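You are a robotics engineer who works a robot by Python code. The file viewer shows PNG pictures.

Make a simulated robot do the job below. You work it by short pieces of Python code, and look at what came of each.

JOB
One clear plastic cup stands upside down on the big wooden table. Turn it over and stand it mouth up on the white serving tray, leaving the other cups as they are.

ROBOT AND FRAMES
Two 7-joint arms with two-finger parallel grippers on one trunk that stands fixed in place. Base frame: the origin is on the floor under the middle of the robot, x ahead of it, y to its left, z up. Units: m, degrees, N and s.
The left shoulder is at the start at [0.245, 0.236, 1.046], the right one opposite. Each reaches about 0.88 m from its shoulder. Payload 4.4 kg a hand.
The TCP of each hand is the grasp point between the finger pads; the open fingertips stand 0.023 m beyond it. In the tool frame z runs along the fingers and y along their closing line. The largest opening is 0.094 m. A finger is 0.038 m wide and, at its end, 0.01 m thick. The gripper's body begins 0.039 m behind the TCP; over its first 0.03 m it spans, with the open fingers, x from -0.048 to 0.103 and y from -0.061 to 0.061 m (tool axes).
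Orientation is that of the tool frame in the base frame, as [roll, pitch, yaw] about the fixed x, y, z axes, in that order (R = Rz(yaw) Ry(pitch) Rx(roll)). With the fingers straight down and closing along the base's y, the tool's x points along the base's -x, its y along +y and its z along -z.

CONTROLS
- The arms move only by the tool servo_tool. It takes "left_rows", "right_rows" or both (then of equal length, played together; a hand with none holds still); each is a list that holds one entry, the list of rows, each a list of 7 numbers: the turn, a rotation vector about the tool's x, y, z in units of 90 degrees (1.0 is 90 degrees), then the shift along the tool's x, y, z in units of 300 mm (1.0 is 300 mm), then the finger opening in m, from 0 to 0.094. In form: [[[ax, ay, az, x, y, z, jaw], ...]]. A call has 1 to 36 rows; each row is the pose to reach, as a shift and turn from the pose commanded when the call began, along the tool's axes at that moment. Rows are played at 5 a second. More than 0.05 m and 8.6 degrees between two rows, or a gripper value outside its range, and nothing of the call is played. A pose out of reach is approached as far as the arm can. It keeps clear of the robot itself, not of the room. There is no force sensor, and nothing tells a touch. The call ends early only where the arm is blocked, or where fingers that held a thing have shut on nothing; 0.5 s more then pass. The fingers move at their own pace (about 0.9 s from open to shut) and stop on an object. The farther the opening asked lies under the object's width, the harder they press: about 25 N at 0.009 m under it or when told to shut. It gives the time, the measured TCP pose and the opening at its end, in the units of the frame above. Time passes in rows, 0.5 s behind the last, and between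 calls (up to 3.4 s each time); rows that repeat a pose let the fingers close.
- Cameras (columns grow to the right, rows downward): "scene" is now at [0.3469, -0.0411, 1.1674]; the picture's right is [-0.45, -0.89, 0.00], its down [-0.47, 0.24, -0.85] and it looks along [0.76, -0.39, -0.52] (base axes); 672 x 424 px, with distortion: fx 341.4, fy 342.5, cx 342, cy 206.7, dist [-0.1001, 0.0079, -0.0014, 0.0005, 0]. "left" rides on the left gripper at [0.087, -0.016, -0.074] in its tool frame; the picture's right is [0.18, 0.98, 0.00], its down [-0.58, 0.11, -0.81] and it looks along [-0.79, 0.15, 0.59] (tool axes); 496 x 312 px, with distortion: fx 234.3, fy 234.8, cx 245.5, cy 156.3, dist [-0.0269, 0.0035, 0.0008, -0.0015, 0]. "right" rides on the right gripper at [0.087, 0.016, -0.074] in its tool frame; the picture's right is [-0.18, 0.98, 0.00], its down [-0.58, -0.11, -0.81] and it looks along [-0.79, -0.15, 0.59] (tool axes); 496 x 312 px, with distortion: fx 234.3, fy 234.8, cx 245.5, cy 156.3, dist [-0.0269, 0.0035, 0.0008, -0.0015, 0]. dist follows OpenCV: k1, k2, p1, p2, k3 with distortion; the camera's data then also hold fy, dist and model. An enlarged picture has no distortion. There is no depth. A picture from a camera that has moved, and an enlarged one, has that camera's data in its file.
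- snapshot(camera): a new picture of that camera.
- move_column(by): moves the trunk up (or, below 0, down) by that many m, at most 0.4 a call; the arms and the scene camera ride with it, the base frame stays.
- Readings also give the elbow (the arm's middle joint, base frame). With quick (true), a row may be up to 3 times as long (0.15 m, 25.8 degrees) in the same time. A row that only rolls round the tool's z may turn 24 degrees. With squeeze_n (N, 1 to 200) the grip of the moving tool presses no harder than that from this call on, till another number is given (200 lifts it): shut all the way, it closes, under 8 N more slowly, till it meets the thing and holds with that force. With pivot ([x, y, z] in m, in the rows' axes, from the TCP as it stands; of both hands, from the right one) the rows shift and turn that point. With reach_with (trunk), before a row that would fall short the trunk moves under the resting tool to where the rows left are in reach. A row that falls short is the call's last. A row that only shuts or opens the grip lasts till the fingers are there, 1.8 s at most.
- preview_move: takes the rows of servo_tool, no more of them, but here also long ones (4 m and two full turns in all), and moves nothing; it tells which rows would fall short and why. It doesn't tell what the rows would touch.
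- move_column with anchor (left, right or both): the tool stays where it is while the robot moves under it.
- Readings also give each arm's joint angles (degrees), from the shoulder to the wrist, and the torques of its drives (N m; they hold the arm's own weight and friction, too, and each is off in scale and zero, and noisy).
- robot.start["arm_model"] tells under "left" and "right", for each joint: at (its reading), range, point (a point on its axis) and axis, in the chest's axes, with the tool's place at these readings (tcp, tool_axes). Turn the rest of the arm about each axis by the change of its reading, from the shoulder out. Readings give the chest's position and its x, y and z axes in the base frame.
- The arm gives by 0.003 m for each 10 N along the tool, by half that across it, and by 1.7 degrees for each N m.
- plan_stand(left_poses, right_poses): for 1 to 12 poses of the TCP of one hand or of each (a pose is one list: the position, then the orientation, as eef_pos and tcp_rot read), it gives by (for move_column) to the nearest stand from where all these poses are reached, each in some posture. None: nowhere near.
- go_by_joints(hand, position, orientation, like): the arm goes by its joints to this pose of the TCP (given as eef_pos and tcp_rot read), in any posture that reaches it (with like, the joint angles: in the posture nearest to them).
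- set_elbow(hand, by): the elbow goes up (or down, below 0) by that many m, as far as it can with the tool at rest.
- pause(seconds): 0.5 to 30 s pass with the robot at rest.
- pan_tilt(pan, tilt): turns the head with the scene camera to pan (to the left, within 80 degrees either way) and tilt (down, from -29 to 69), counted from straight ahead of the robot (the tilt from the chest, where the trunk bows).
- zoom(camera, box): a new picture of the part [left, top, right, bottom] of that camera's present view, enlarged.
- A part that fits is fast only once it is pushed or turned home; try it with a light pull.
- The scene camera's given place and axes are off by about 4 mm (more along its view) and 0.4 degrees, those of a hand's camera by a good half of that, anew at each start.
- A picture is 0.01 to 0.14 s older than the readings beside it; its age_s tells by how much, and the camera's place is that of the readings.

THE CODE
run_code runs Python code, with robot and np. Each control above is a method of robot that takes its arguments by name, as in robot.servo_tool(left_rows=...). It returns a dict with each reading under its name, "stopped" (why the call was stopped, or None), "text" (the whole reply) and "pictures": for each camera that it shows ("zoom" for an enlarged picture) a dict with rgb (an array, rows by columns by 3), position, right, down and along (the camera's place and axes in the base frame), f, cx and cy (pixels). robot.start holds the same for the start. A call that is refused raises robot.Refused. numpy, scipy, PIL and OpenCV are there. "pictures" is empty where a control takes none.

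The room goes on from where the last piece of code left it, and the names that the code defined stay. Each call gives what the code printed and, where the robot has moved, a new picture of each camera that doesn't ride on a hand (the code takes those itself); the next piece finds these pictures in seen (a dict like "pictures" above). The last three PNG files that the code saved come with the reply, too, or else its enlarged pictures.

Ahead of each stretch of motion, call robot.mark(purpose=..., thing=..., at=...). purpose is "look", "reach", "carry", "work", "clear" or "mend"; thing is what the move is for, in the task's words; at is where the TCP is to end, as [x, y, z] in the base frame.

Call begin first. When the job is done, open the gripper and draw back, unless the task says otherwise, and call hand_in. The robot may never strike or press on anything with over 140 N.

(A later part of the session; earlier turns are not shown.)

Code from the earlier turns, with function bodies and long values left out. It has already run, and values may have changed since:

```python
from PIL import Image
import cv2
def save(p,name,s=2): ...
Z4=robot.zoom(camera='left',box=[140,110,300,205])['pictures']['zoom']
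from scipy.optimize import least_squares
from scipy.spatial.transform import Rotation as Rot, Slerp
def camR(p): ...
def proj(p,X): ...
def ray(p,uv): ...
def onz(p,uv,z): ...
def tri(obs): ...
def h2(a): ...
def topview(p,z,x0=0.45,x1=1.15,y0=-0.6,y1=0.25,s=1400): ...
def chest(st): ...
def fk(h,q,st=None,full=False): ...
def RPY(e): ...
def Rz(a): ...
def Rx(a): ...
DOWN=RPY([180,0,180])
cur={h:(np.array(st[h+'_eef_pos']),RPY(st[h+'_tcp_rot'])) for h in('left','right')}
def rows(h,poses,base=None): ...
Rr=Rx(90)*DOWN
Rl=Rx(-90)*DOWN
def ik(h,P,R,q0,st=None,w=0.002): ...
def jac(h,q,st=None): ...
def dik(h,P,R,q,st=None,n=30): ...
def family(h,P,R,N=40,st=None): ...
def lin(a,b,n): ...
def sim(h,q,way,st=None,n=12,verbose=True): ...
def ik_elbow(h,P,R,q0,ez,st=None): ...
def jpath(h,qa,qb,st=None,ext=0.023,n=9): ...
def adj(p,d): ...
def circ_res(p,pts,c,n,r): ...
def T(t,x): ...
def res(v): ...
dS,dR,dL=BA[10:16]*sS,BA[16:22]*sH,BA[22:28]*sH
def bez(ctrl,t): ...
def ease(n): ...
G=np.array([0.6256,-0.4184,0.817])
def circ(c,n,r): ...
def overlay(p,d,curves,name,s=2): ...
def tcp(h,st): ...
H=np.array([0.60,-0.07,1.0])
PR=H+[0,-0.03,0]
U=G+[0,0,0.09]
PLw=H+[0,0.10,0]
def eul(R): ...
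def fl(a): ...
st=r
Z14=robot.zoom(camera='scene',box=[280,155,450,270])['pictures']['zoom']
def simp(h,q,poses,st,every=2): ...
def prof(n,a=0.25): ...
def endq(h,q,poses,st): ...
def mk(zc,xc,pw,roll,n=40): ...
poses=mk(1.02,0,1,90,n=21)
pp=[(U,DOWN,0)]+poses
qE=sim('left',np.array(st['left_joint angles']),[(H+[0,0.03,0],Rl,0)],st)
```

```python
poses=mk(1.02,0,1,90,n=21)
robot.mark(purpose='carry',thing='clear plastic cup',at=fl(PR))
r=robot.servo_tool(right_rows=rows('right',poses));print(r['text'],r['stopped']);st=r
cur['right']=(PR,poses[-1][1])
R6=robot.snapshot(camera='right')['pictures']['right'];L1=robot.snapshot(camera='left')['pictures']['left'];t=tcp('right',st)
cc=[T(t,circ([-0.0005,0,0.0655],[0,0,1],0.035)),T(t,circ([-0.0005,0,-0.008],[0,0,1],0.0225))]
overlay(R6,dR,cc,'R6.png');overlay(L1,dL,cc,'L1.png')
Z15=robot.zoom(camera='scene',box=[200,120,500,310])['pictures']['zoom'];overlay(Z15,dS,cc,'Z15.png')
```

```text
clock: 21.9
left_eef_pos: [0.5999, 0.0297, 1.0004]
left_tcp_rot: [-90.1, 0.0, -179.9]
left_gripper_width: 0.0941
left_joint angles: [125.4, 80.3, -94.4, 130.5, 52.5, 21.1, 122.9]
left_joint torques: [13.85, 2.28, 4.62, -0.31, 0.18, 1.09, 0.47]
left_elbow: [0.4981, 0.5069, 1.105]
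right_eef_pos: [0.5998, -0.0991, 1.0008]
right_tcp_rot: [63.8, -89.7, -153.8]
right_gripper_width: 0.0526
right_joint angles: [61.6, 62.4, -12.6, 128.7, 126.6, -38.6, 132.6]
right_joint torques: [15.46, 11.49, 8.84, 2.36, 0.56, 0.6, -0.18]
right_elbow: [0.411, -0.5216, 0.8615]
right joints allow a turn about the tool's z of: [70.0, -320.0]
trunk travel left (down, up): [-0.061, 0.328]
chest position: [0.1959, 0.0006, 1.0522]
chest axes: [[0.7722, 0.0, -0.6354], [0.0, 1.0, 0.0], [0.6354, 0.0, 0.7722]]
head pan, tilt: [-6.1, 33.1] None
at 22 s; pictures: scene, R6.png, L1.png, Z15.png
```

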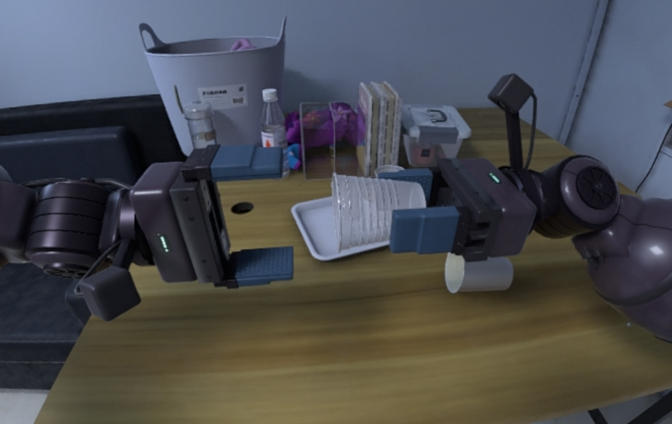

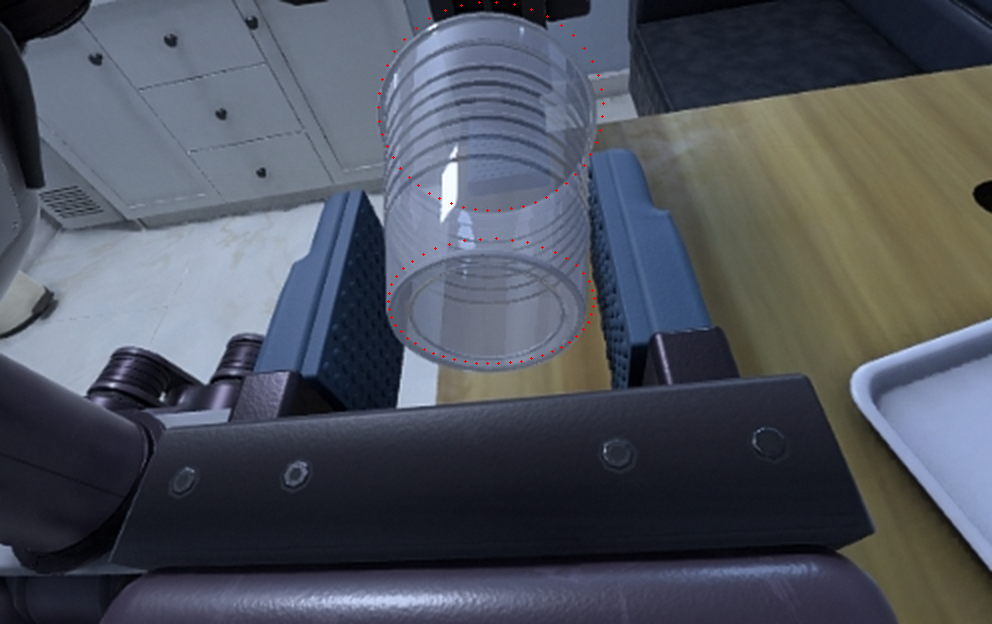

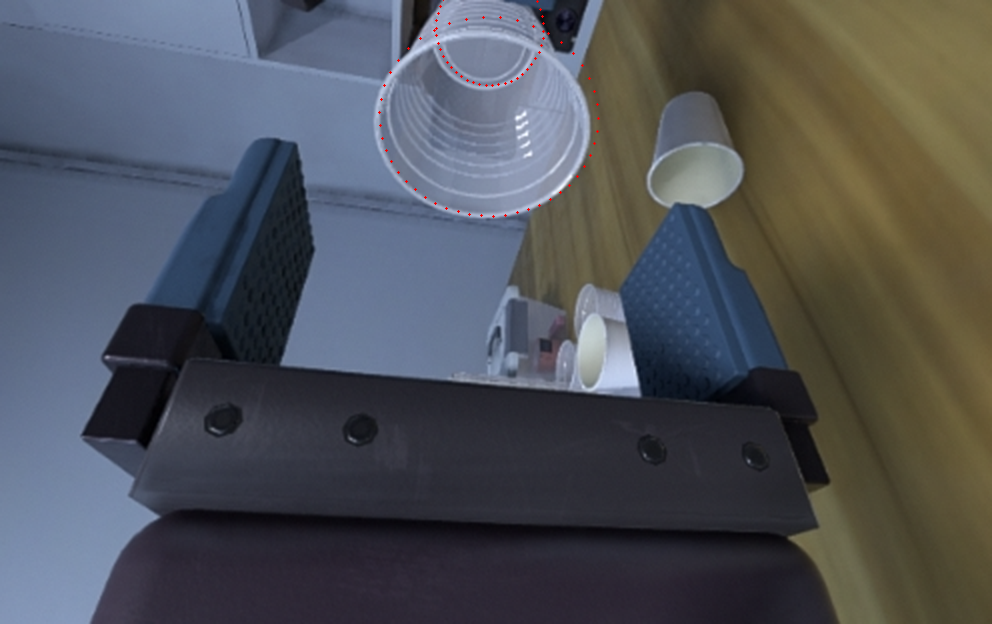

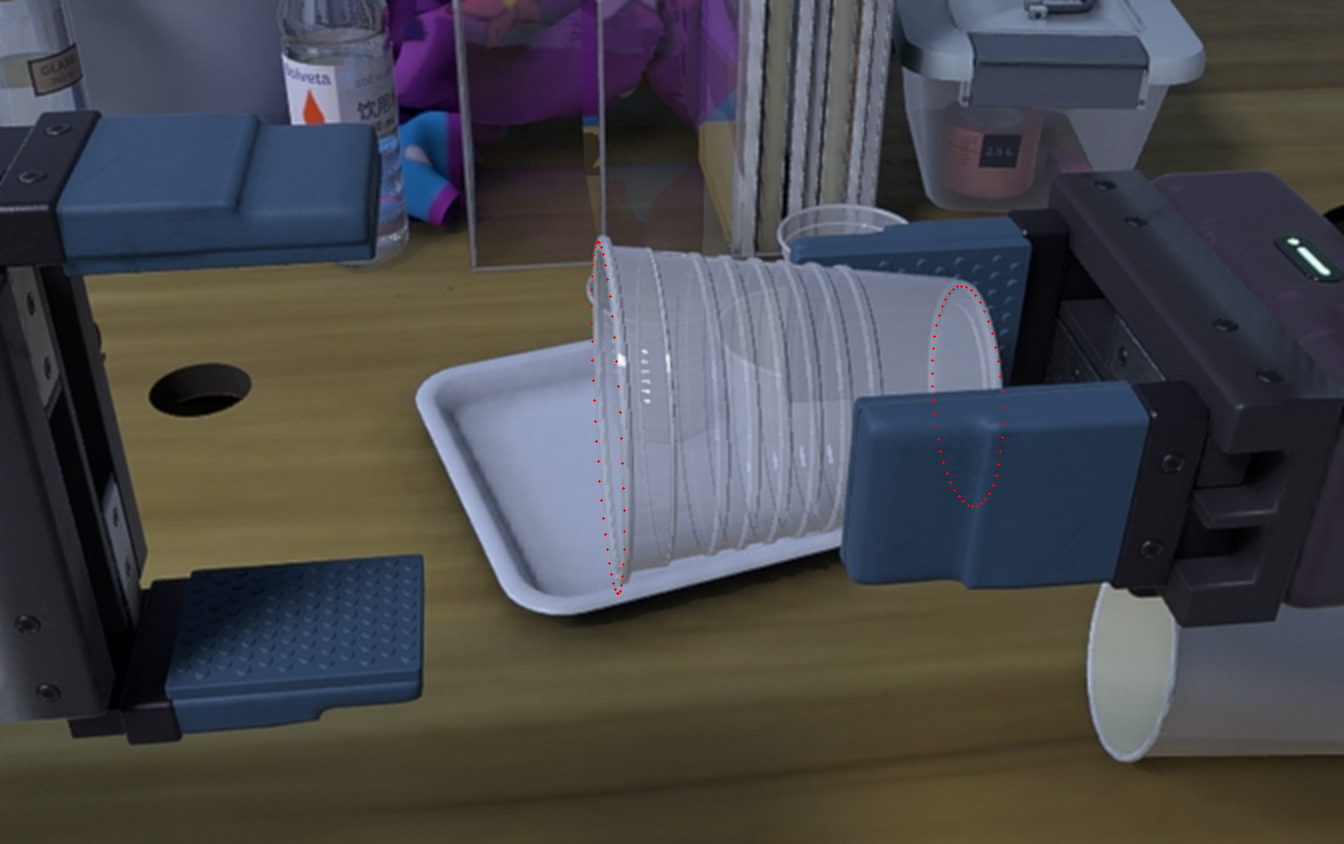

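```python
print(T(t,[-0.0005,0,0.0655]))
PL=np.array([0.5998,-0.036,1.0015])
poses=[(PLw+(PL-PLw)*s_,Rl,0.094) for s_ in ease(6)]+[(PL,Rl,0.0)]
pv=robot.preview_move(left_rows=rows('left',poses))['text'];print(pv)
assert 'every row' in pv
robot.mark(purpose='reach',thing='clear plastic cup (rim)',at=fl(PL))
r=robot.servo_tool(left_rows=rows('left',poses),squeeze_n=4);print(r['text'],r['stopped']);st=r
cur['left']=(PL,Rl)
L2=robot.snapshot(camera='left')['pictures']['left'];t=tcp('left',st)
cc=[T(t,circ([0,0,-0.0015],[0,0,1],0.035)),T(t,circ([0,0,0.072],[0,0,1],0.0225))]
overlay(L2,dL,cc,'L2.png')
Z16=robot.zoom(camera='scene',box=[200,120,500,310])['pictures']['zoom'];overlay(Z16,dS,cc,'Z16.png')
```

```text
[ 0.59980199 -0.03359902  1.00045142]
every row is in reach
clock: 26.0
left_eef_pos: [0.599, -0.0358, 1.0024]
left_tcp_rot: [-90.1, 0.1, -179.9]
left_gripper_width: 0.0653
left_joint angles: [117.2, 69.3, -81.4, 128.1, 63.4, 10.1, 111.9]
left_joint torques: [15.34, 4.11, 5.76, -0.32, 0.09, 1.19, 0.41]
left_elbow: [0.5405, 0.4653, 1.0605]
right_eef_pos: [0.5997, -0.0994, 1.0008]
right_tcp_rot: [77.4, -89.7, -167.4]
right_gripper_width: 0.0529
right_joint angles: [61.5, 62.5, -12.6, 128.7, 126.6, -38.6, 132.6]
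right_joint torques: [15.23, 10.93, 8.6, 2.56, 0.46, 0.68, -0.13]
right_elbow: [0.4168, -0.5213, 0.8617]
left joints allow a turn about the tool's z of: [360.0, -70.0]
trunk travel left (down, up): [-0.061, 0.328]
chest position: [0.1958, 0.0006, 1.0522]
chest axes: [[0.7723, 0.0, -0.6353], [0.0, 1.0, 0.0], [0.6353, 0.0, 0.7723]]
head pan, tilt: [-6.1, 33.1] None
at 26 s; pictures: scene, L2.png, Z16.png
```

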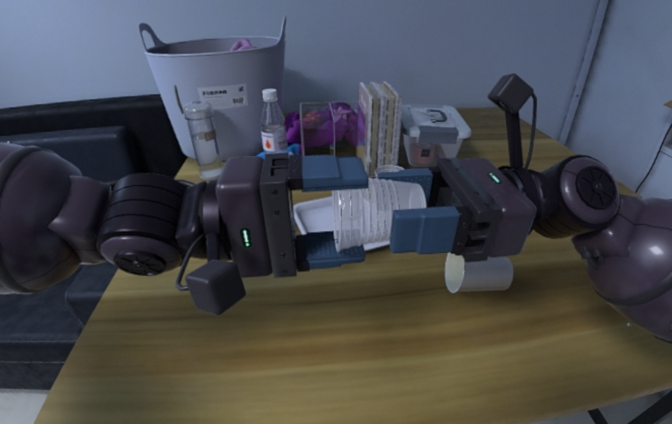

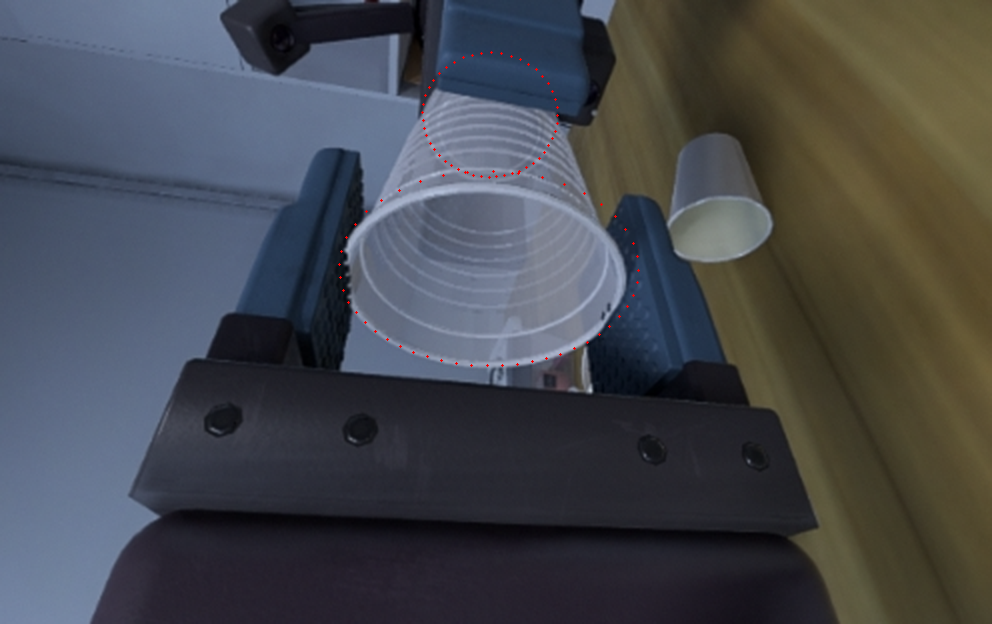

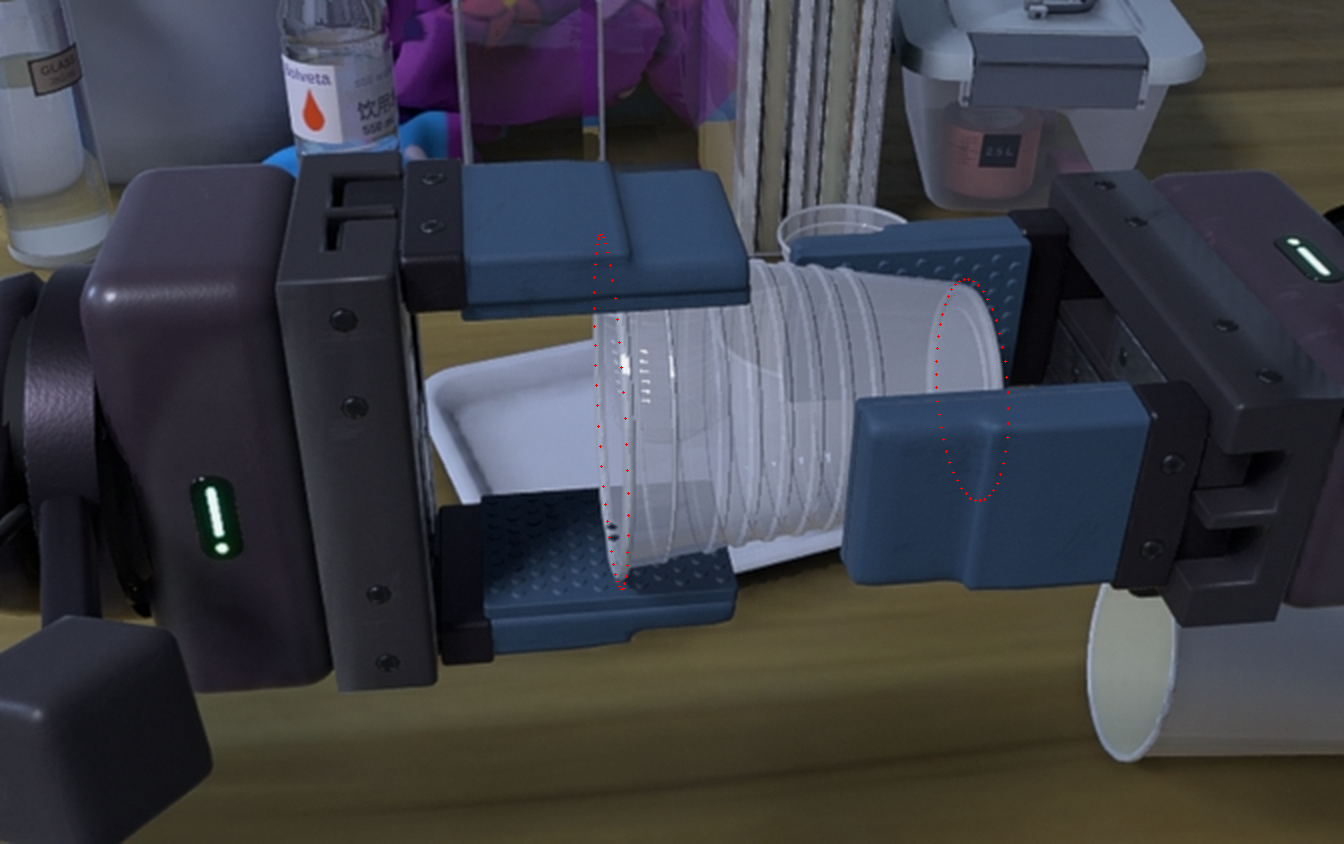

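```python
P14=adj(Z14,dS)
Arim=h2([(420,215),(450,176),(540,155),(630,173),(671,215),(640,259),(550,281),(460,261)]);Abase=h2([(468,440),(490,463),(548,476),(600,464),(619,440)])
Prim=h2([(637,290),(670,239),(780,211),(890,237),(948,300),(910,353),(810,376),(700,351)]);Pbase=h2([(680,570),(720,605),(785,619),(840,606),(866,580)])
def fA(v): return np.r_[circ_res(P14,Arim,[v[0],v[1],0.753+v[2]],[0,0,1],v[3]),circ_res(P14,Abase,[v[0],v[1],0.754],[0,0,1],v[4])]
sA=least_squares(fA,[0.96,-0.09,0.074,0.035,0.022],x_scale=0.003);print(sA.x.round(4),np.abs(sA.fun).max())
def fP(v): return np.r_[circ_res(P14,Prim,[v[0],v[1],0.753+v[2]],[0,0,1],v[3]),circ_res(P14,Pbase,[v[0],v[1],0.753],[0,0,1],v[4])]
sP=least_squares(fP,[0.89,-0.14,0.09,0.04,0.026],x_scale=0.003);print(sP.x.round(4),np.abs(sP.fun).max())
kw=dict(x0=0.78,x1=1.08,y0=-0.22,y1=0.08,s=2200)
spot=np.array([0.888,-0.046])
ims=[]
for p in (P14,adj(Z4,dL)):
    im=topview(p,0.753,**kw)
    for c,rr in((sA.x[:2],0.0354),(sP.x[:2],0.04),(spot,0.0354),(spot,0.022)):
        cv2.circle(im,(int((kw['y1']-c[1])*kw['s']),int((kw['x1']-c[0])*kw['s'])),int(rr*kw['s']),(0,255,0),1)
    ims.append(im)
Image.fromarray(np.hstack(ims)).save('top.png')
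for c in(sA.x[:2],sP.x[:2]): d=c-spot;print(np.linalg.norm(d),np.degrees(np.arctan2(d[1],d[0])))
```

```text
[ 0.9583 -0.091   0.0742  0.0351  0.0225] 0.0005169040930355823
[ 0.8916 -0.1462  0.0861  0.0397  0.0263] 0.0006989256645421133
0.0834503832414077 -32.62232319675949
0.10023112888383989 -87.92508312180153
at 26 s; pictures: top.png
```

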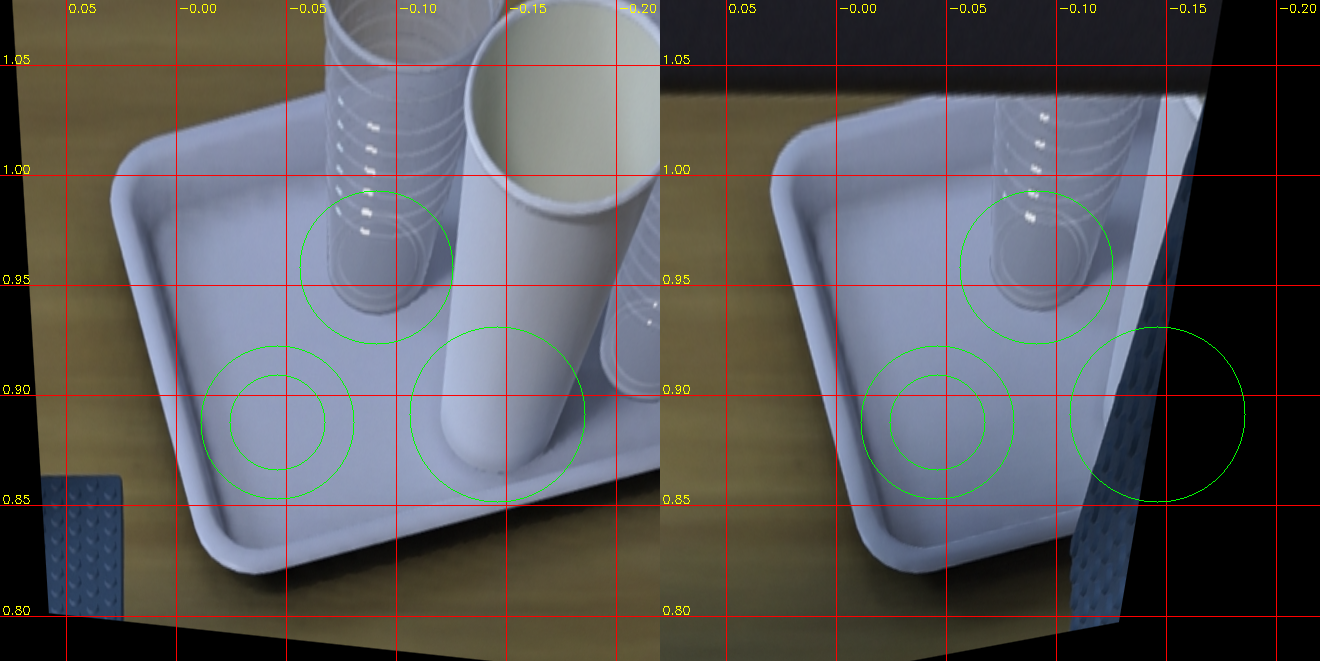

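```python
spot=np.array([0.872,-0.053]);RP=Rz(-52)*DOWN
Rr2=cur['right'][1];PB=np.array([0.585,-0.23,1.0])
poses=[(PR,Rr2,0.094)]+[(bez([PR,PR+[0,-0.07,0],PB],s_),Rr2,0.094) for s_ in ease(7)]
pv=robot.preview_move(right_rows=rows('right',poses))['text'];print(pv)
AB=np.array([*spot,0.915])
sl=Slerp([0,1],Rot.concatenate([Rl,RP]))
ctrl=[PL,[0.72,-0.02,1.005],[0.86,-0.04,0.985],AB]
lposes=[(bez(ctrl,s_),sl(min(1,s_*1.0)**0.9),0.0) for s_ in prof(19)]
pv2=robot.preview_move(left_rows=rows('left',lposes+[([*spot,z],RP,0) for z in (0.885,0.855,0.823)]))['text'];print(pv2)
assert 'every row' in pv
robot.mark(purpose='clear',thing='clear plastic cup',at=fl(PB))
r=robot.servo_tool(right_rows=rows('right',poses));print(r['text'],r['stopped']);st=r
cur['right']=(PB,Rr2)
L3=robot.snapshot(camera='left')['pictures']['left'];t=tcp('left',st)
cc=[T(t,circ([0,0,-0.0015],[0,0,1],0.035)),T(t,circ([0,0,0.072],[0,0,1],0.0225))]
overlay(L3,dL,cc,'L3.png')
Z17=robot.zoom(camera='scene',box=[270,145,470,280])['pictures']['zoom'];overlay(Z17,dS,cc,'Z17.png')
simp('left',st['left_joint angles'],lposes,st)
for p in lposes: print((p[0]+p[1].apply([0,0,0.073])).round(3))
```

```text
every row is in reach
every row is in reach
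clock: 28.6
left_eef_pos: [0.5991, -0.0359, 1.0023]
left_tcp_rot: [-90.1, 0.1, -179.9]
left_gripper_width: 0.0648
left_joint angles: [117.2, 69.3, -81.4, 128.1, 63.4, 10.1, 111.9]
left_joint torques: [15.06, 4.01, 5.18, -0.04, 0.06, 1.08, 0.4]
left_elbow: [0.5405, 0.4653, 1.0605]
right_eef_pos: [0.5849, -0.2304, 0.9995]
right_tcp_rot: [18.1, -89.9, -108.1]
right_gripper_width: 0.094
right_joint angles: [40.4, 64.1, 13.9, 124.8, 141.9, -57.0, 122.3]
right_joint torques: [10.84, 14.82, 8.25, 2.42, 0.79, 0.47, -0.15]
right_elbow: [0.32, -0.5621, 0.8529]
right joints allow a turn about the tool's z of: [70.0, -330.0]
trunk travel left (down, up): [-0.061, 0.328]
chest position: [0.1958, 0.0006, 1.0522]
chest axes: [[0.7722, 0.0, -0.6353], [0.0, 1.0, 0.0], [0.6353, 0.0, 0.7722]]
head pan, tilt: [-6.1, 33.1] None
   1 [ 0.61  -0.035  1.002] [128.  70. -93. 125.  57.  15. 120.] 0.0000 [0.55 0.45 1.11]
   3 [ 0.643 -0.032  1.002] [ 147.   66. -113.  118.   42.   23.  136.] 0.0000 [0.55 0.42 1.18]
   5 [ 0.693 -0.03   0.999] [ 160.   57. -128.  105.   29.   35.  149.] 0.0000 [0.55 0.36 1.24]
   7 [ 0.742 -0.031  0.993] [ 164.   47. -136.   91.   20.   45.  154.] 0.0001 [0.55 0.3  1.27]
   9 [ 0.787 -0.035  0.983] [ 164.   38. -141.   78.   13.   54.  157.] 0.0000 [0.56 0.24 1.26]
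   11 [ 0.825 -0.04   0.968] [ 162.   29. -146.   65.    6.   61.  157.] 0.0000 [0.57 0.19 1.24]
   13 [ 0.853 -0.045  0.949] [ 158.   23. -147.   53.   -3.   66.  158.] 0.0000 [0.58 0.15 1.21]
   15 [ 0.868 -0.05   0.928] [ 155.   18. -147.   47.  -13.   69.  159.] 0.0000 [0.58 0.13 1.19]
   17 [ 0.872 -0.053  0.917] [ 153.   16. -147.   45.  -18.   69.  159.] 0.0000 [0.58 0.11 1.17]
   18 [ 0.872 -0.053  0.915] [ 153.   16. -147.   45.  -18.   69.  160.] 0.0000 [0.58 0.11 1.17]
[ 0.602 -0.109  1.   ]
[ 0.608 -0.108  0.997]
[ 0.62  -0.106  0.993]
[ 0.636 -0.103  0.986]
[ 0.658 -0.099  0.977]
[ 0.682 -0.095  0.968]
[ 0.705 -0.091  0.958]
[ 0.729 -0.087  0.948]
[ 0.752 -0.083  0.938]
[ 0.774 -0.079  0.927]
[ 0.794 -0.075  0.915]
[ 0.813 -0.071  0.904]
[ 0.831 -0.067  0.891]
[ 0.846 -0.063  0.878]
[ 0.858 -0.06   0.866]
[ 0.865 -0.057  0.856]
[ 0.869 -0.055  0.848]
[ 0.871 -0.053  0.844]
[ 0.872 -0.053  0.842]
at 29 s; pictures: scene, L3.png, Z17.png
```

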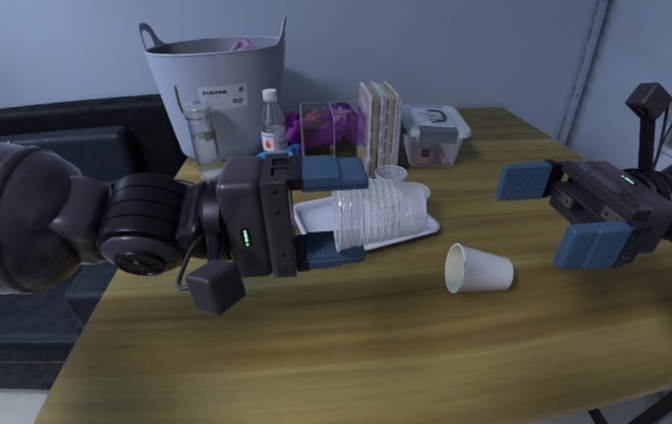

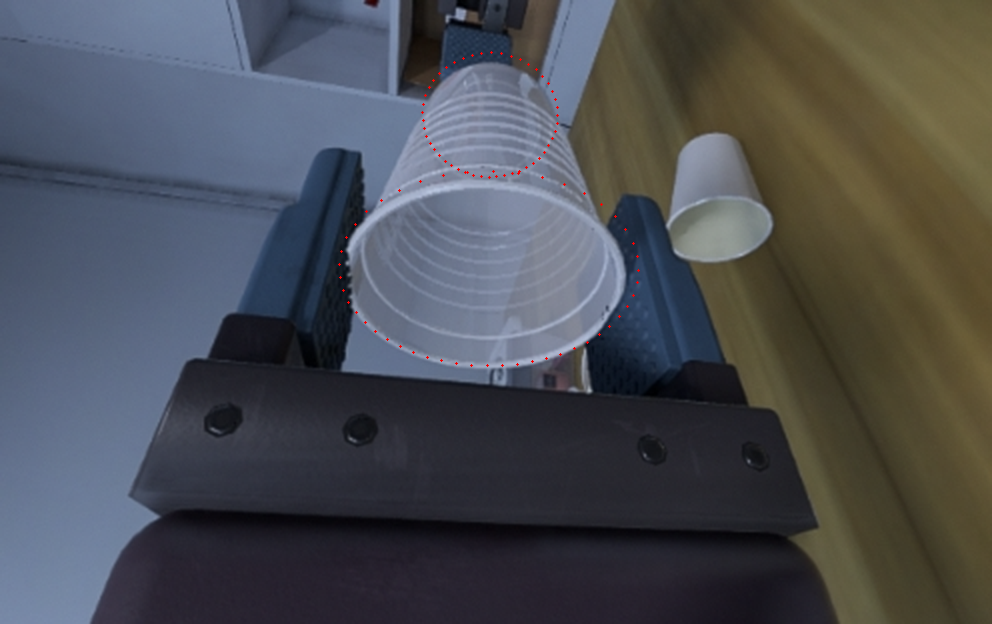

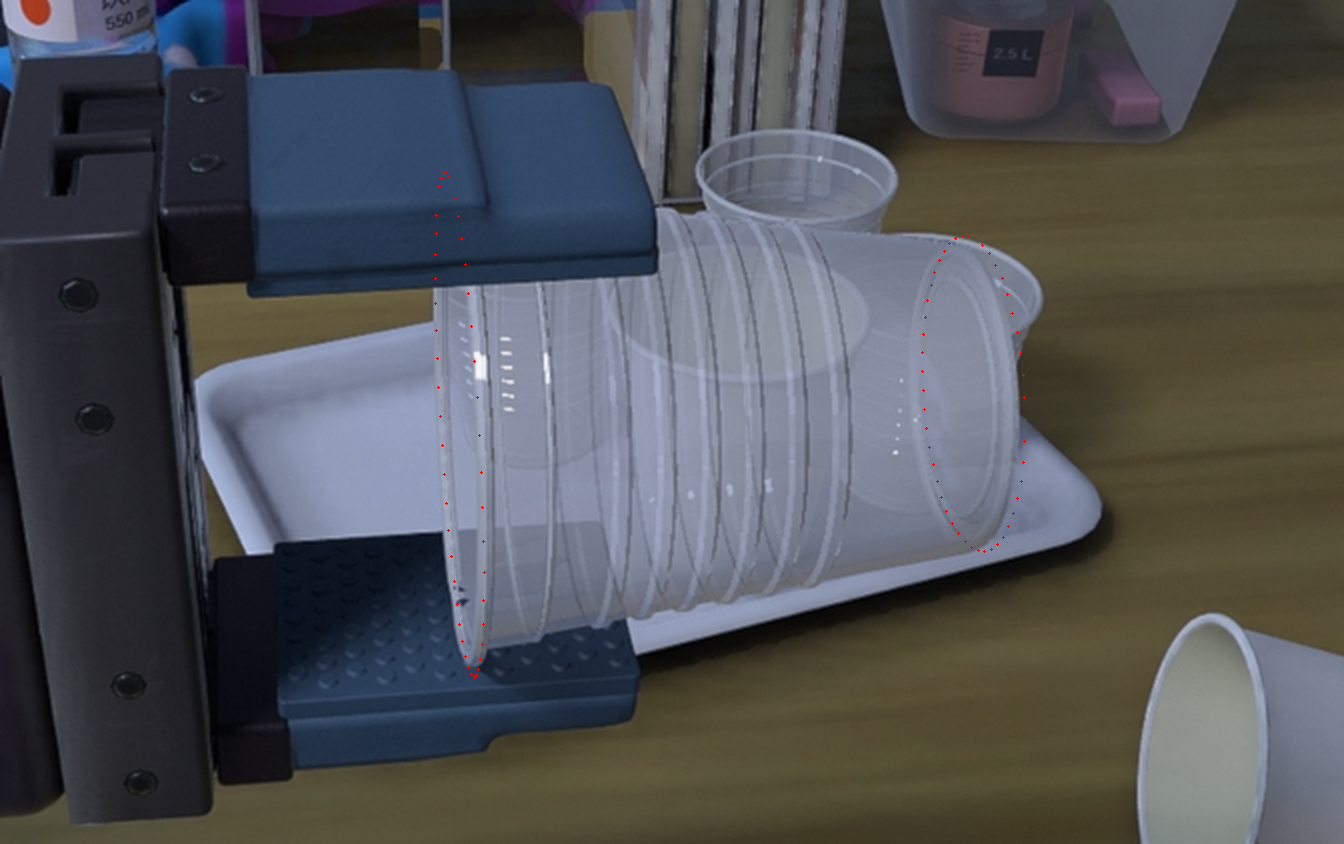

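```python
pp=[(PL,Rl,0)]+lposes
print(max(np.degrees((a[1].inv()*b[1]).magnitude()) for a,b in zip(pp,pp[1:])),max(np.linalg.norm(a[0]-b[0]) for a,b in zip(pp,pp[1:])))
robot.mark(purpose='carry',thing='clear plastic cup',at=[0.872,-0.053,0.825])
r=robot.servo_tool(left_rows=rows('left',lposes));print(r['text'],r['stopped']);st=r
cur['left']=(AB,RP)
L4=robot.snapshot(camera='left')['pictures']['left'];t=tcp('left',st)
cc=[T(t,circ([0,0,-0.0015],[0,0,1],0.035)),T(t,circ([0,0,0.072],[0,0,1],0.0225)),circ([*spot,0.753],[0,0,1],0.0225),circ([*sA.x[:2],0.827],[0,0,1],0.035),circ([*sP.x[:2],0.839],[0,0,1],0.04)]
L4=robot.snapshot(camera='left')['pictures']['left']
overlay(L4,dL,cc,'L4.png')
Z18=robot.zoom(camera='scene',box=[250,125,470,270])['pictures']['zoom'];overlay(Z18,dS,cc,'Z18.png')
```

```text
7.425733665009199 0.02566057033167207
clock: 32.9
left_eef_pos: [0.8722, -0.0515, 0.9151]
left_tcp_rot: [-179.7, 0.1, 128.0]
left_gripper_width: 0.0648
left_joint angles: [149.4, 21.0, -130.4, 44.8, -36.4, 72.3, 166.0]
left_joint torques: [24.91, 6.0, 0.23, -5.64, 0.03, 0.25, 0.43]
left_elbow: [0.5976, 0.1393, 1.1578]
right_eef_pos: [0.5825, -0.231, 1.0]
right_tcp_rot: [6.1, -89.9, -96.2]
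right_gripper_width: 0.094
right_joint angles: [40.5, 64.2, 13.9, 125.0, 141.9, -57.0, 122.4]
right_joint torques: [9.97, 14.26, 8.56, 2.44, 0.75, 0.55, -0.14]
right_elbow: [0.317, -0.5609, 0.8536]
left joints allow a turn about the tool's z of: [340.0, -10.0]
trunk travel left (down, up): [-0.061, 0.328]
chest position: [0.1968, -0.0005, 1.0502]
chest axes: [[0.77, -0.0001, -0.638], [0.0, 1.0, -0.0001], [0.638, 0.0, 0.77]]
head pan, tilt: [-6.1, 33.1] None
at 33 s; pictures: scene, L4.png, Z18.png
```

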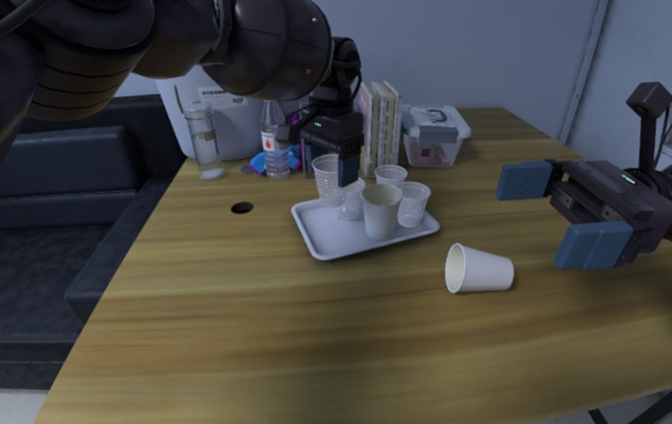

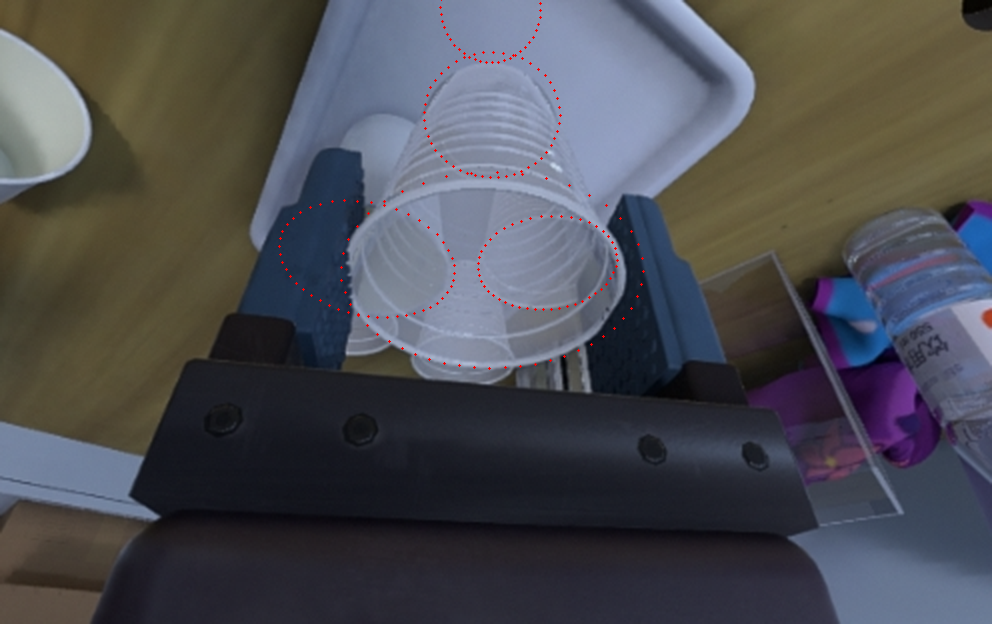

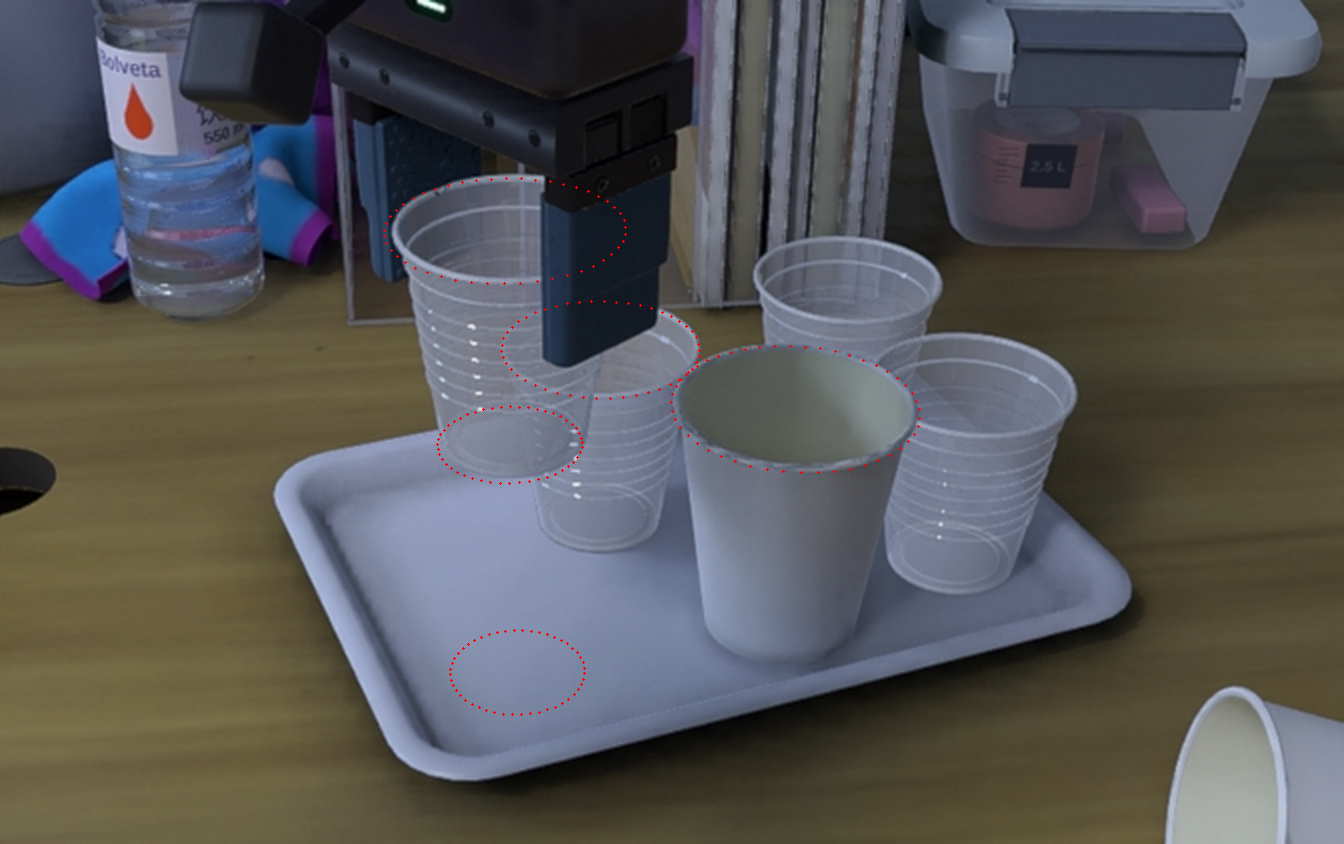

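```python
PD=np.array([*spot,0.8245])
poses=[(AB+(PD-AB)*s_,RP,0.0) for s_ in (0.07,0.24,0.46,0.66,0.81,0.91,0.965,0.99,1.0)]
pv=robot.preview_move(left_rows=rows('left',poses))['text'];print(pv);assert 'every row' in pv
robot.mark(purpose='carry',thing='clear plastic cup',at=fl(PD))
r=robot.servo_tool(left_rows=rows('left',poses));print(r['text'],r['stopped']);st=r
cur['left']=(PD,RP);t=tcp('left',st)
cc=[T(t,circ([0,0,-0.0015],[0,0,1],0.035)),T(t,circ([0,0,0.072],[0,0,1],0.0225)),circ([*sA.x[:2],0.827],[0,0,1],0.035),circ([*sA.x[:2],0.754],[0,0,1],0.0225),circ([*sP.x[:2],0.839],[0,0,1],0.04),circ([*sP.x[:2],0.753],[0,0,1],0.0263)]
Z19=robot.zoom(camera='scene',box=[280,165,420,265])['pictures']['zoom'];overlay(Z19,dS,cc,'Z19.png')
L5=robot.snapshot(camera='left')['pictures']['left']
overlay(L5,dL,cc,'L5.png')
Z20=robot.zoom(camera='left',box=[140,20,350,150])['pictures']['zoom'];save(Z20,'Z20.png')
```

```text
every row is in reach
clock: 35.0
left_eef_pos: [0.8725, -0.0534, 0.8271]
left_tcp_rot: [-179.7, 0.1, 128.0]
left_gripper_width: 0.0648
left_joint angles: [142.0, 18.4, -131.2, 43.3, -38.4, 66.0, 166.4]
left_joint torques: [23.6, 4.87, 0.51, -5.49, -0.03, 0.34, 0.42]
left_elbow: [0.6021, 0.1339, 1.1057]
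right_eef_pos: [0.5821, -0.2311, 1.0005]
right_tcp_rot: [27.4, -90.0, -117.2]
right_gripper_width: 0.094
right_joint angles: [40.5, 64.2, 13.9, 125.0, 141.9, -57.0, 122.4]
right_joint torques: [9.85, 14.05, 8.25, 2.29, 0.71, 0.5, -0.2]
right_elbow: [0.317, -0.5609, 0.8536]
left joints allow a turn about the tool's z of: [340.0, -10.0]
trunk travel left (down, up): [-0.061, 0.328]
chest position: [0.1963, -0.0006, 1.0504]
chest axes: [[0.7705, 0.0, -0.6375], [0.0, 1.0, 0.0], [0.6375, 0.0, 0.7705]]
head pan, tilt: [-6.1, 33.1] None
at 35 s; pictures: scene, Z19.png, L5.png, Z20.png
```

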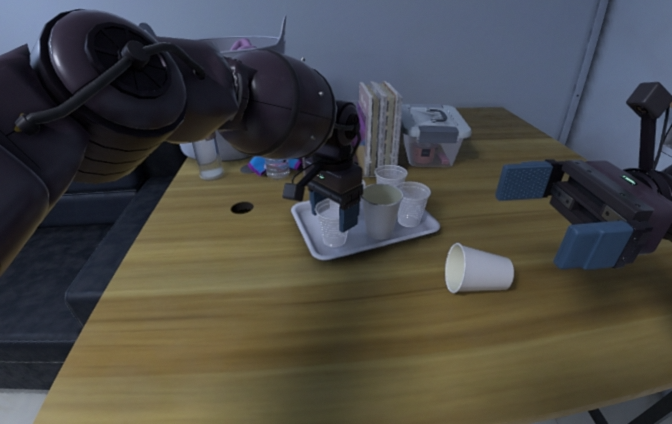

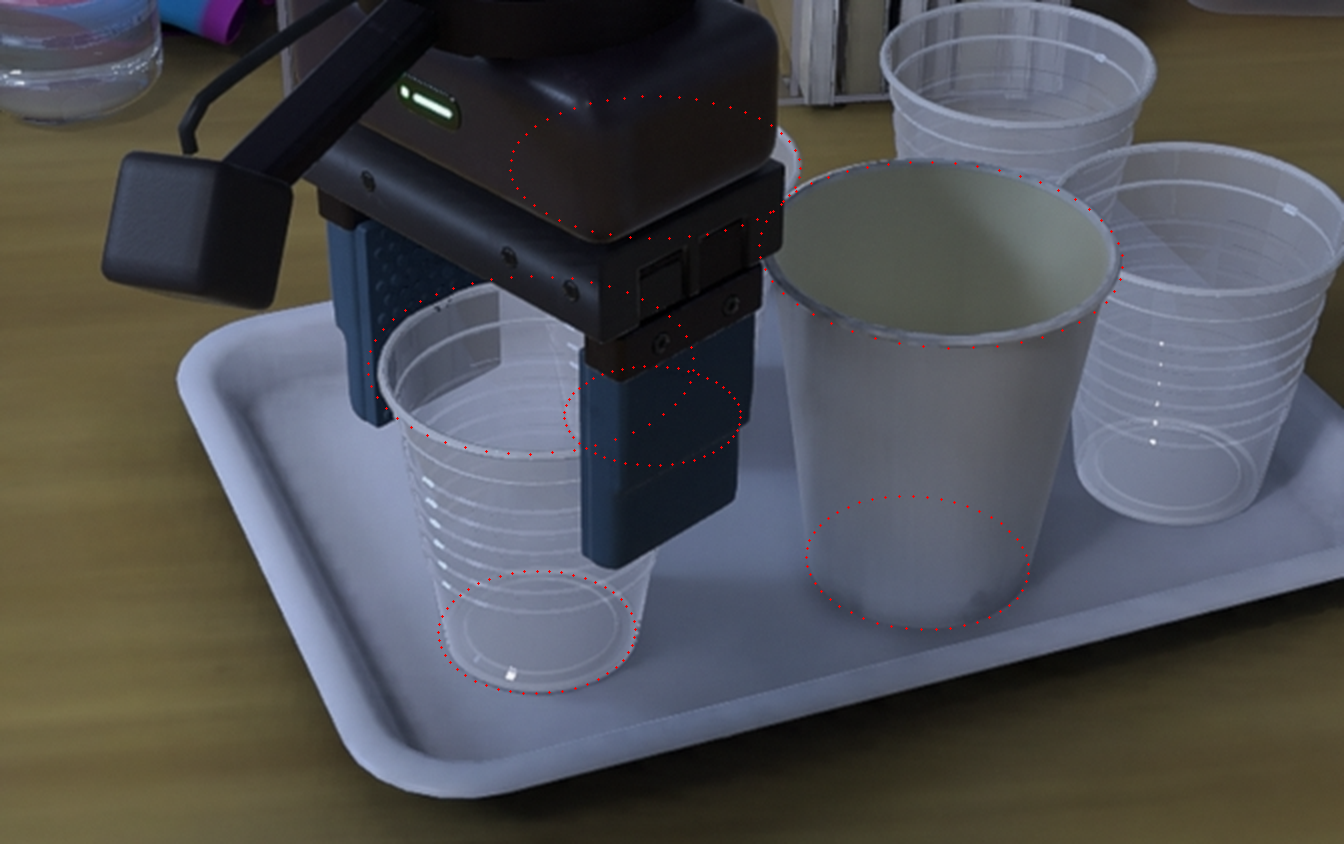

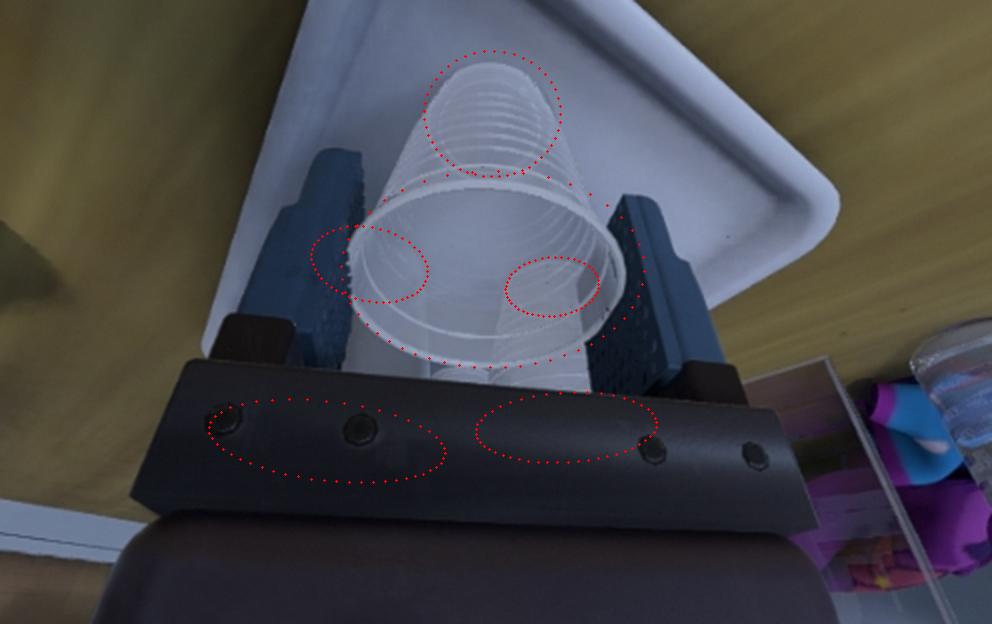

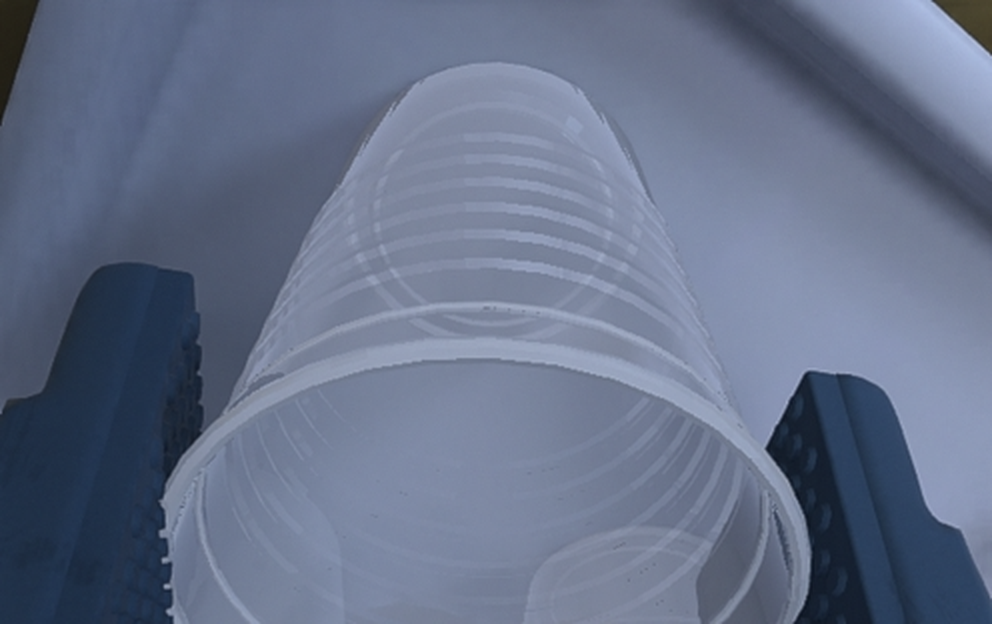

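```python
for p in (L5,Z20): print(p['position'], p['position']-t[1].apply([0.087,-0.016,-0.074]))
print(fk('left',st['left_joint angles'],st)[0])
A20=h2([(625,527),(560,545),(530,580),(680,532)])
def f(v): return np.r_[circ_res(P14,Abase,v[:3],[0,0,1],0.0225),circ_res(adj(Z20,dL),A20,v[:3],[0,0,1],0.0225)]
s3=least_squares(f,[0.958,-0.091,0.754],x_scale=0.003);print('neighbour base',s3.x.round(4),np.abs(s3.fun).max())
B19=h2([(444,635),(460,670),(500,690),(545,694),(595,682),(630,652)]);B20=h2([(495,62),(430,76),(560,74),(385,115),(615,120),(345,178),(648,185)])
def f(v): return np.r_[circ_res(adj(Z19,dS),B19,v[:3],[0,0,1],v[3]),circ_res(adj(Z20,dL),B20,v[:3],[0,0,1],v[3])]
s4=least_squares(f,[0.872,-0.053,0.755,0.022],x_scale=0.003);print('held base',s4.x.round(4),np.abs(s4.fun).max())
```

```text
[0.8071 0.0043 0.899 ] [ 0.87304475 -0.05474682  0.8250692 ]
[0.8071 0.0043 0.899 ] [ 0.87304475 -0.05474682  0.8250692 ]
[ 0.87215098 -0.05379587  0.82468695]
neighbour base [ 0.9581 -0.0915  0.7549] 0.0013437813864162359
held base [ 0.8748 -0.0557  0.7524  0.0216] 0.001499122320403703
at 35 s; pictures: none, as the robot has not moved
```

```python
PE=np.array([0.77,0.06,0.96]);RE=Rz(-45)*DOWN
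ctrl=[PD,PD+[0,0,0.09],PD+[0,0,0.13],PE]
sl=Slerp([0,1],Rot.concatenate([RP,RP]))
poses=[(PD,RP,0.09)]+[(bez(ctrl,s_),sl(s_**2),0.09) for s_ in ease(11)]
simp('left',st['left_joint angles'],poses,st,every=1)
pv=robot.preview_move(left_rows=rows('left',poses))['text'];print(pv)
sl=Slerp([0,1],Rot.concatenate([RP,Rz(-70)*DOWN]))
poses2=[(PD,RP,0.09)]+[(bez(ctrl,s_),sl(s_**3),0.09) for s_ in ease(11)]
simp('left',st['left_joint angles'],poses2,st,every=3)
pv2=robot.preview_move(left_rows=rows('left',poses2))['text'];print(pv2)
```

```text
0 [ 0.872 -0.053  0.824] [ 142.   18. -131.   44.  -39.   66.  167.] 0.0000 [0.61 0.13 1.11]
   1 [ 0.872 -0.053  0.831] [ 143.   19. -131.   44.  -39.   66.  167.] 0.0000 [0.6  0.13 1.11]
   2 [ 0.872 -0.053  0.847] [ 144.   19. -131.   45.  -38.   67.  167.] 0.0000 [0.6  0.14 1.12]
   3 [ 0.871 -0.052  0.869] [ 146.   20. -131.   46.  -38.   68.  167.] 0.0000 [0.6  0.14 1.13]
   4 [ 0.869 -0.05   0.893] [ 148.   21. -131.   47.  -38.   70.  167.] 0.0000 [0.6  0.14 1.15]
   5 [ 0.864 -0.044  0.914] [ 151.   23. -131.   51.  -37.   70.  168.] 0.0000 [0.6  0.15 1.17]
   6 [ 0.853 -0.032  0.932] [ 154.   26. -131.   56.  -38.   69.  169.] 0.0000 [0.59 0.17 1.2 ]
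   7 [ 0.837 -0.014  0.945] [ 158.   30. -132.   64.  -38.   67.  171.] 0.0000 [0.58 0.19 1.22]
   8 [0.816 0.009 0.953] [ 161.   35. -133.   73.  -39.   64.  172.] 0.0001 [0.57 0.22 1.25]
   9 [0.794 0.033 0.958] [ 166.   37. -138.   81.  -37.   60.  172.] 0.0000 [0.56 0.23 1.27]
   10 [0.777 0.052 0.96 ] [ 169.   40. -140.   87.  -37.   57.  172.] 0.0000 [0.54 0.25 1.29]
   11 [0.77 0.06 0.96] [ 170.   41. -141.   89.  -37.   56.  172.] 0.0000 [0.54 0.26 1.29]
every row is in reach
   2 [ 0.872 -0.053  0.847] [ 144.   19. -131.   45.  -38.   67.  167.] 0.0000 [0.6  0.14 1.12]
   5 [ 0.864 -0.044  0.914] [ 151.   23. -130.   51.  -38.   70.  166.] 0.0000 [0.6  0.15 1.17]
   8 [0.816 0.009 0.953] [ 160.   35. -131.   73.  -41.   65.  163.] 0.0000 [0.57 0.22 1.24]
   11 [0.77 0.06 0.96] [ 166.   45. -133.   89.  -45.   60.  159.] 0.0000 [0.55 0.28 1.27]
every row is in reach
at 35 s; pictures: scene
```

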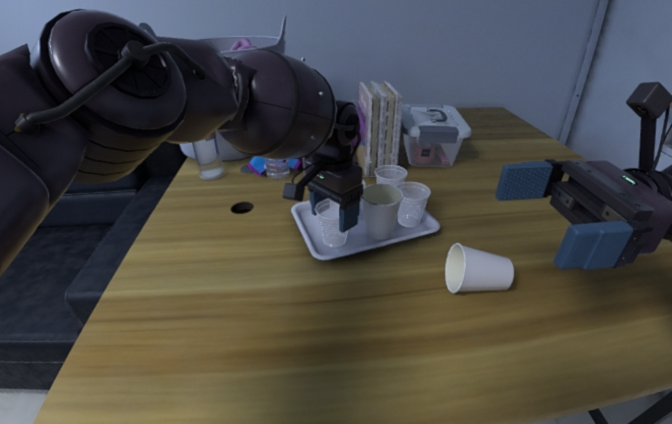

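```python
poses2=[(p,R_,0.094) for p,R_,j in poses2]
robot.mark(purpose='clear',thing='clear plastic cup',at=fl(PE))
r=robot.servo_tool(left_rows=rows('left',poses2));print(r['text'],r['stopped']);st=r
Z21=robot.zoom(camera='scene',box=[280,155,450,270])['pictures']['zoom']
cc=[circ([0.874,-0.055,0.827],[0,0,1],0.035),circ([*sA.x[:2],0.827],[0,0,1],0.035),circ([*sP.x[:2],0.839],[0,0,1],0.04)]
overlay(Z21,dS,cc,'Z21.png')
L6=robot.snapshot(camera='left')['pictures']['left'];save(L6,'L6.png')
```

```text
clock: 38.8
left_eef_pos: [0.7682, 0.0594, 0.9603]
left_tcp_rot: [179.9, 0.0, 109.9]
left_gripper_width: 0.094
left_joint angles: [158.6, 49.6, -121.0, 89.4, -56.3, 66.8, 165.6]
left_joint torques: [19.66, 1.13, 3.86, -4.73, -0.11, 0.16, 0.46]
left_elbow: [0.5653, 0.3113, 1.2444]
right_eef_pos: [0.5822, -0.2312, 1.0004]
right_tcp_rot: [17.4, -89.9, -107.4]
right_gripper_width: 0.094
right_joint angles: [40.4, 64.1, 13.8, 124.9, 141.8, -57.0, 122.3]
right_joint torques: [10.09, 14.83, 8.43, 2.6, 0.74, 0.51, -0.18]
right_elbow: [0.3156, -0.5595, 0.8523]
left joints allow a turn about the tool's z of: [340.0, -10.0]
trunk travel left (down, up): [-0.061, 0.328]
chest position: [0.195, -0.0002, 1.0507]
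chest axes: [[0.7723, 0.0, -0.6353], [0.0, 1.0, 0.0], [0.6353, 0.0, 0.7723]]
head pan, tilt: [-6.1, 33.1] None
at 39 s; pictures: scene, Z21.png, L6.png
```

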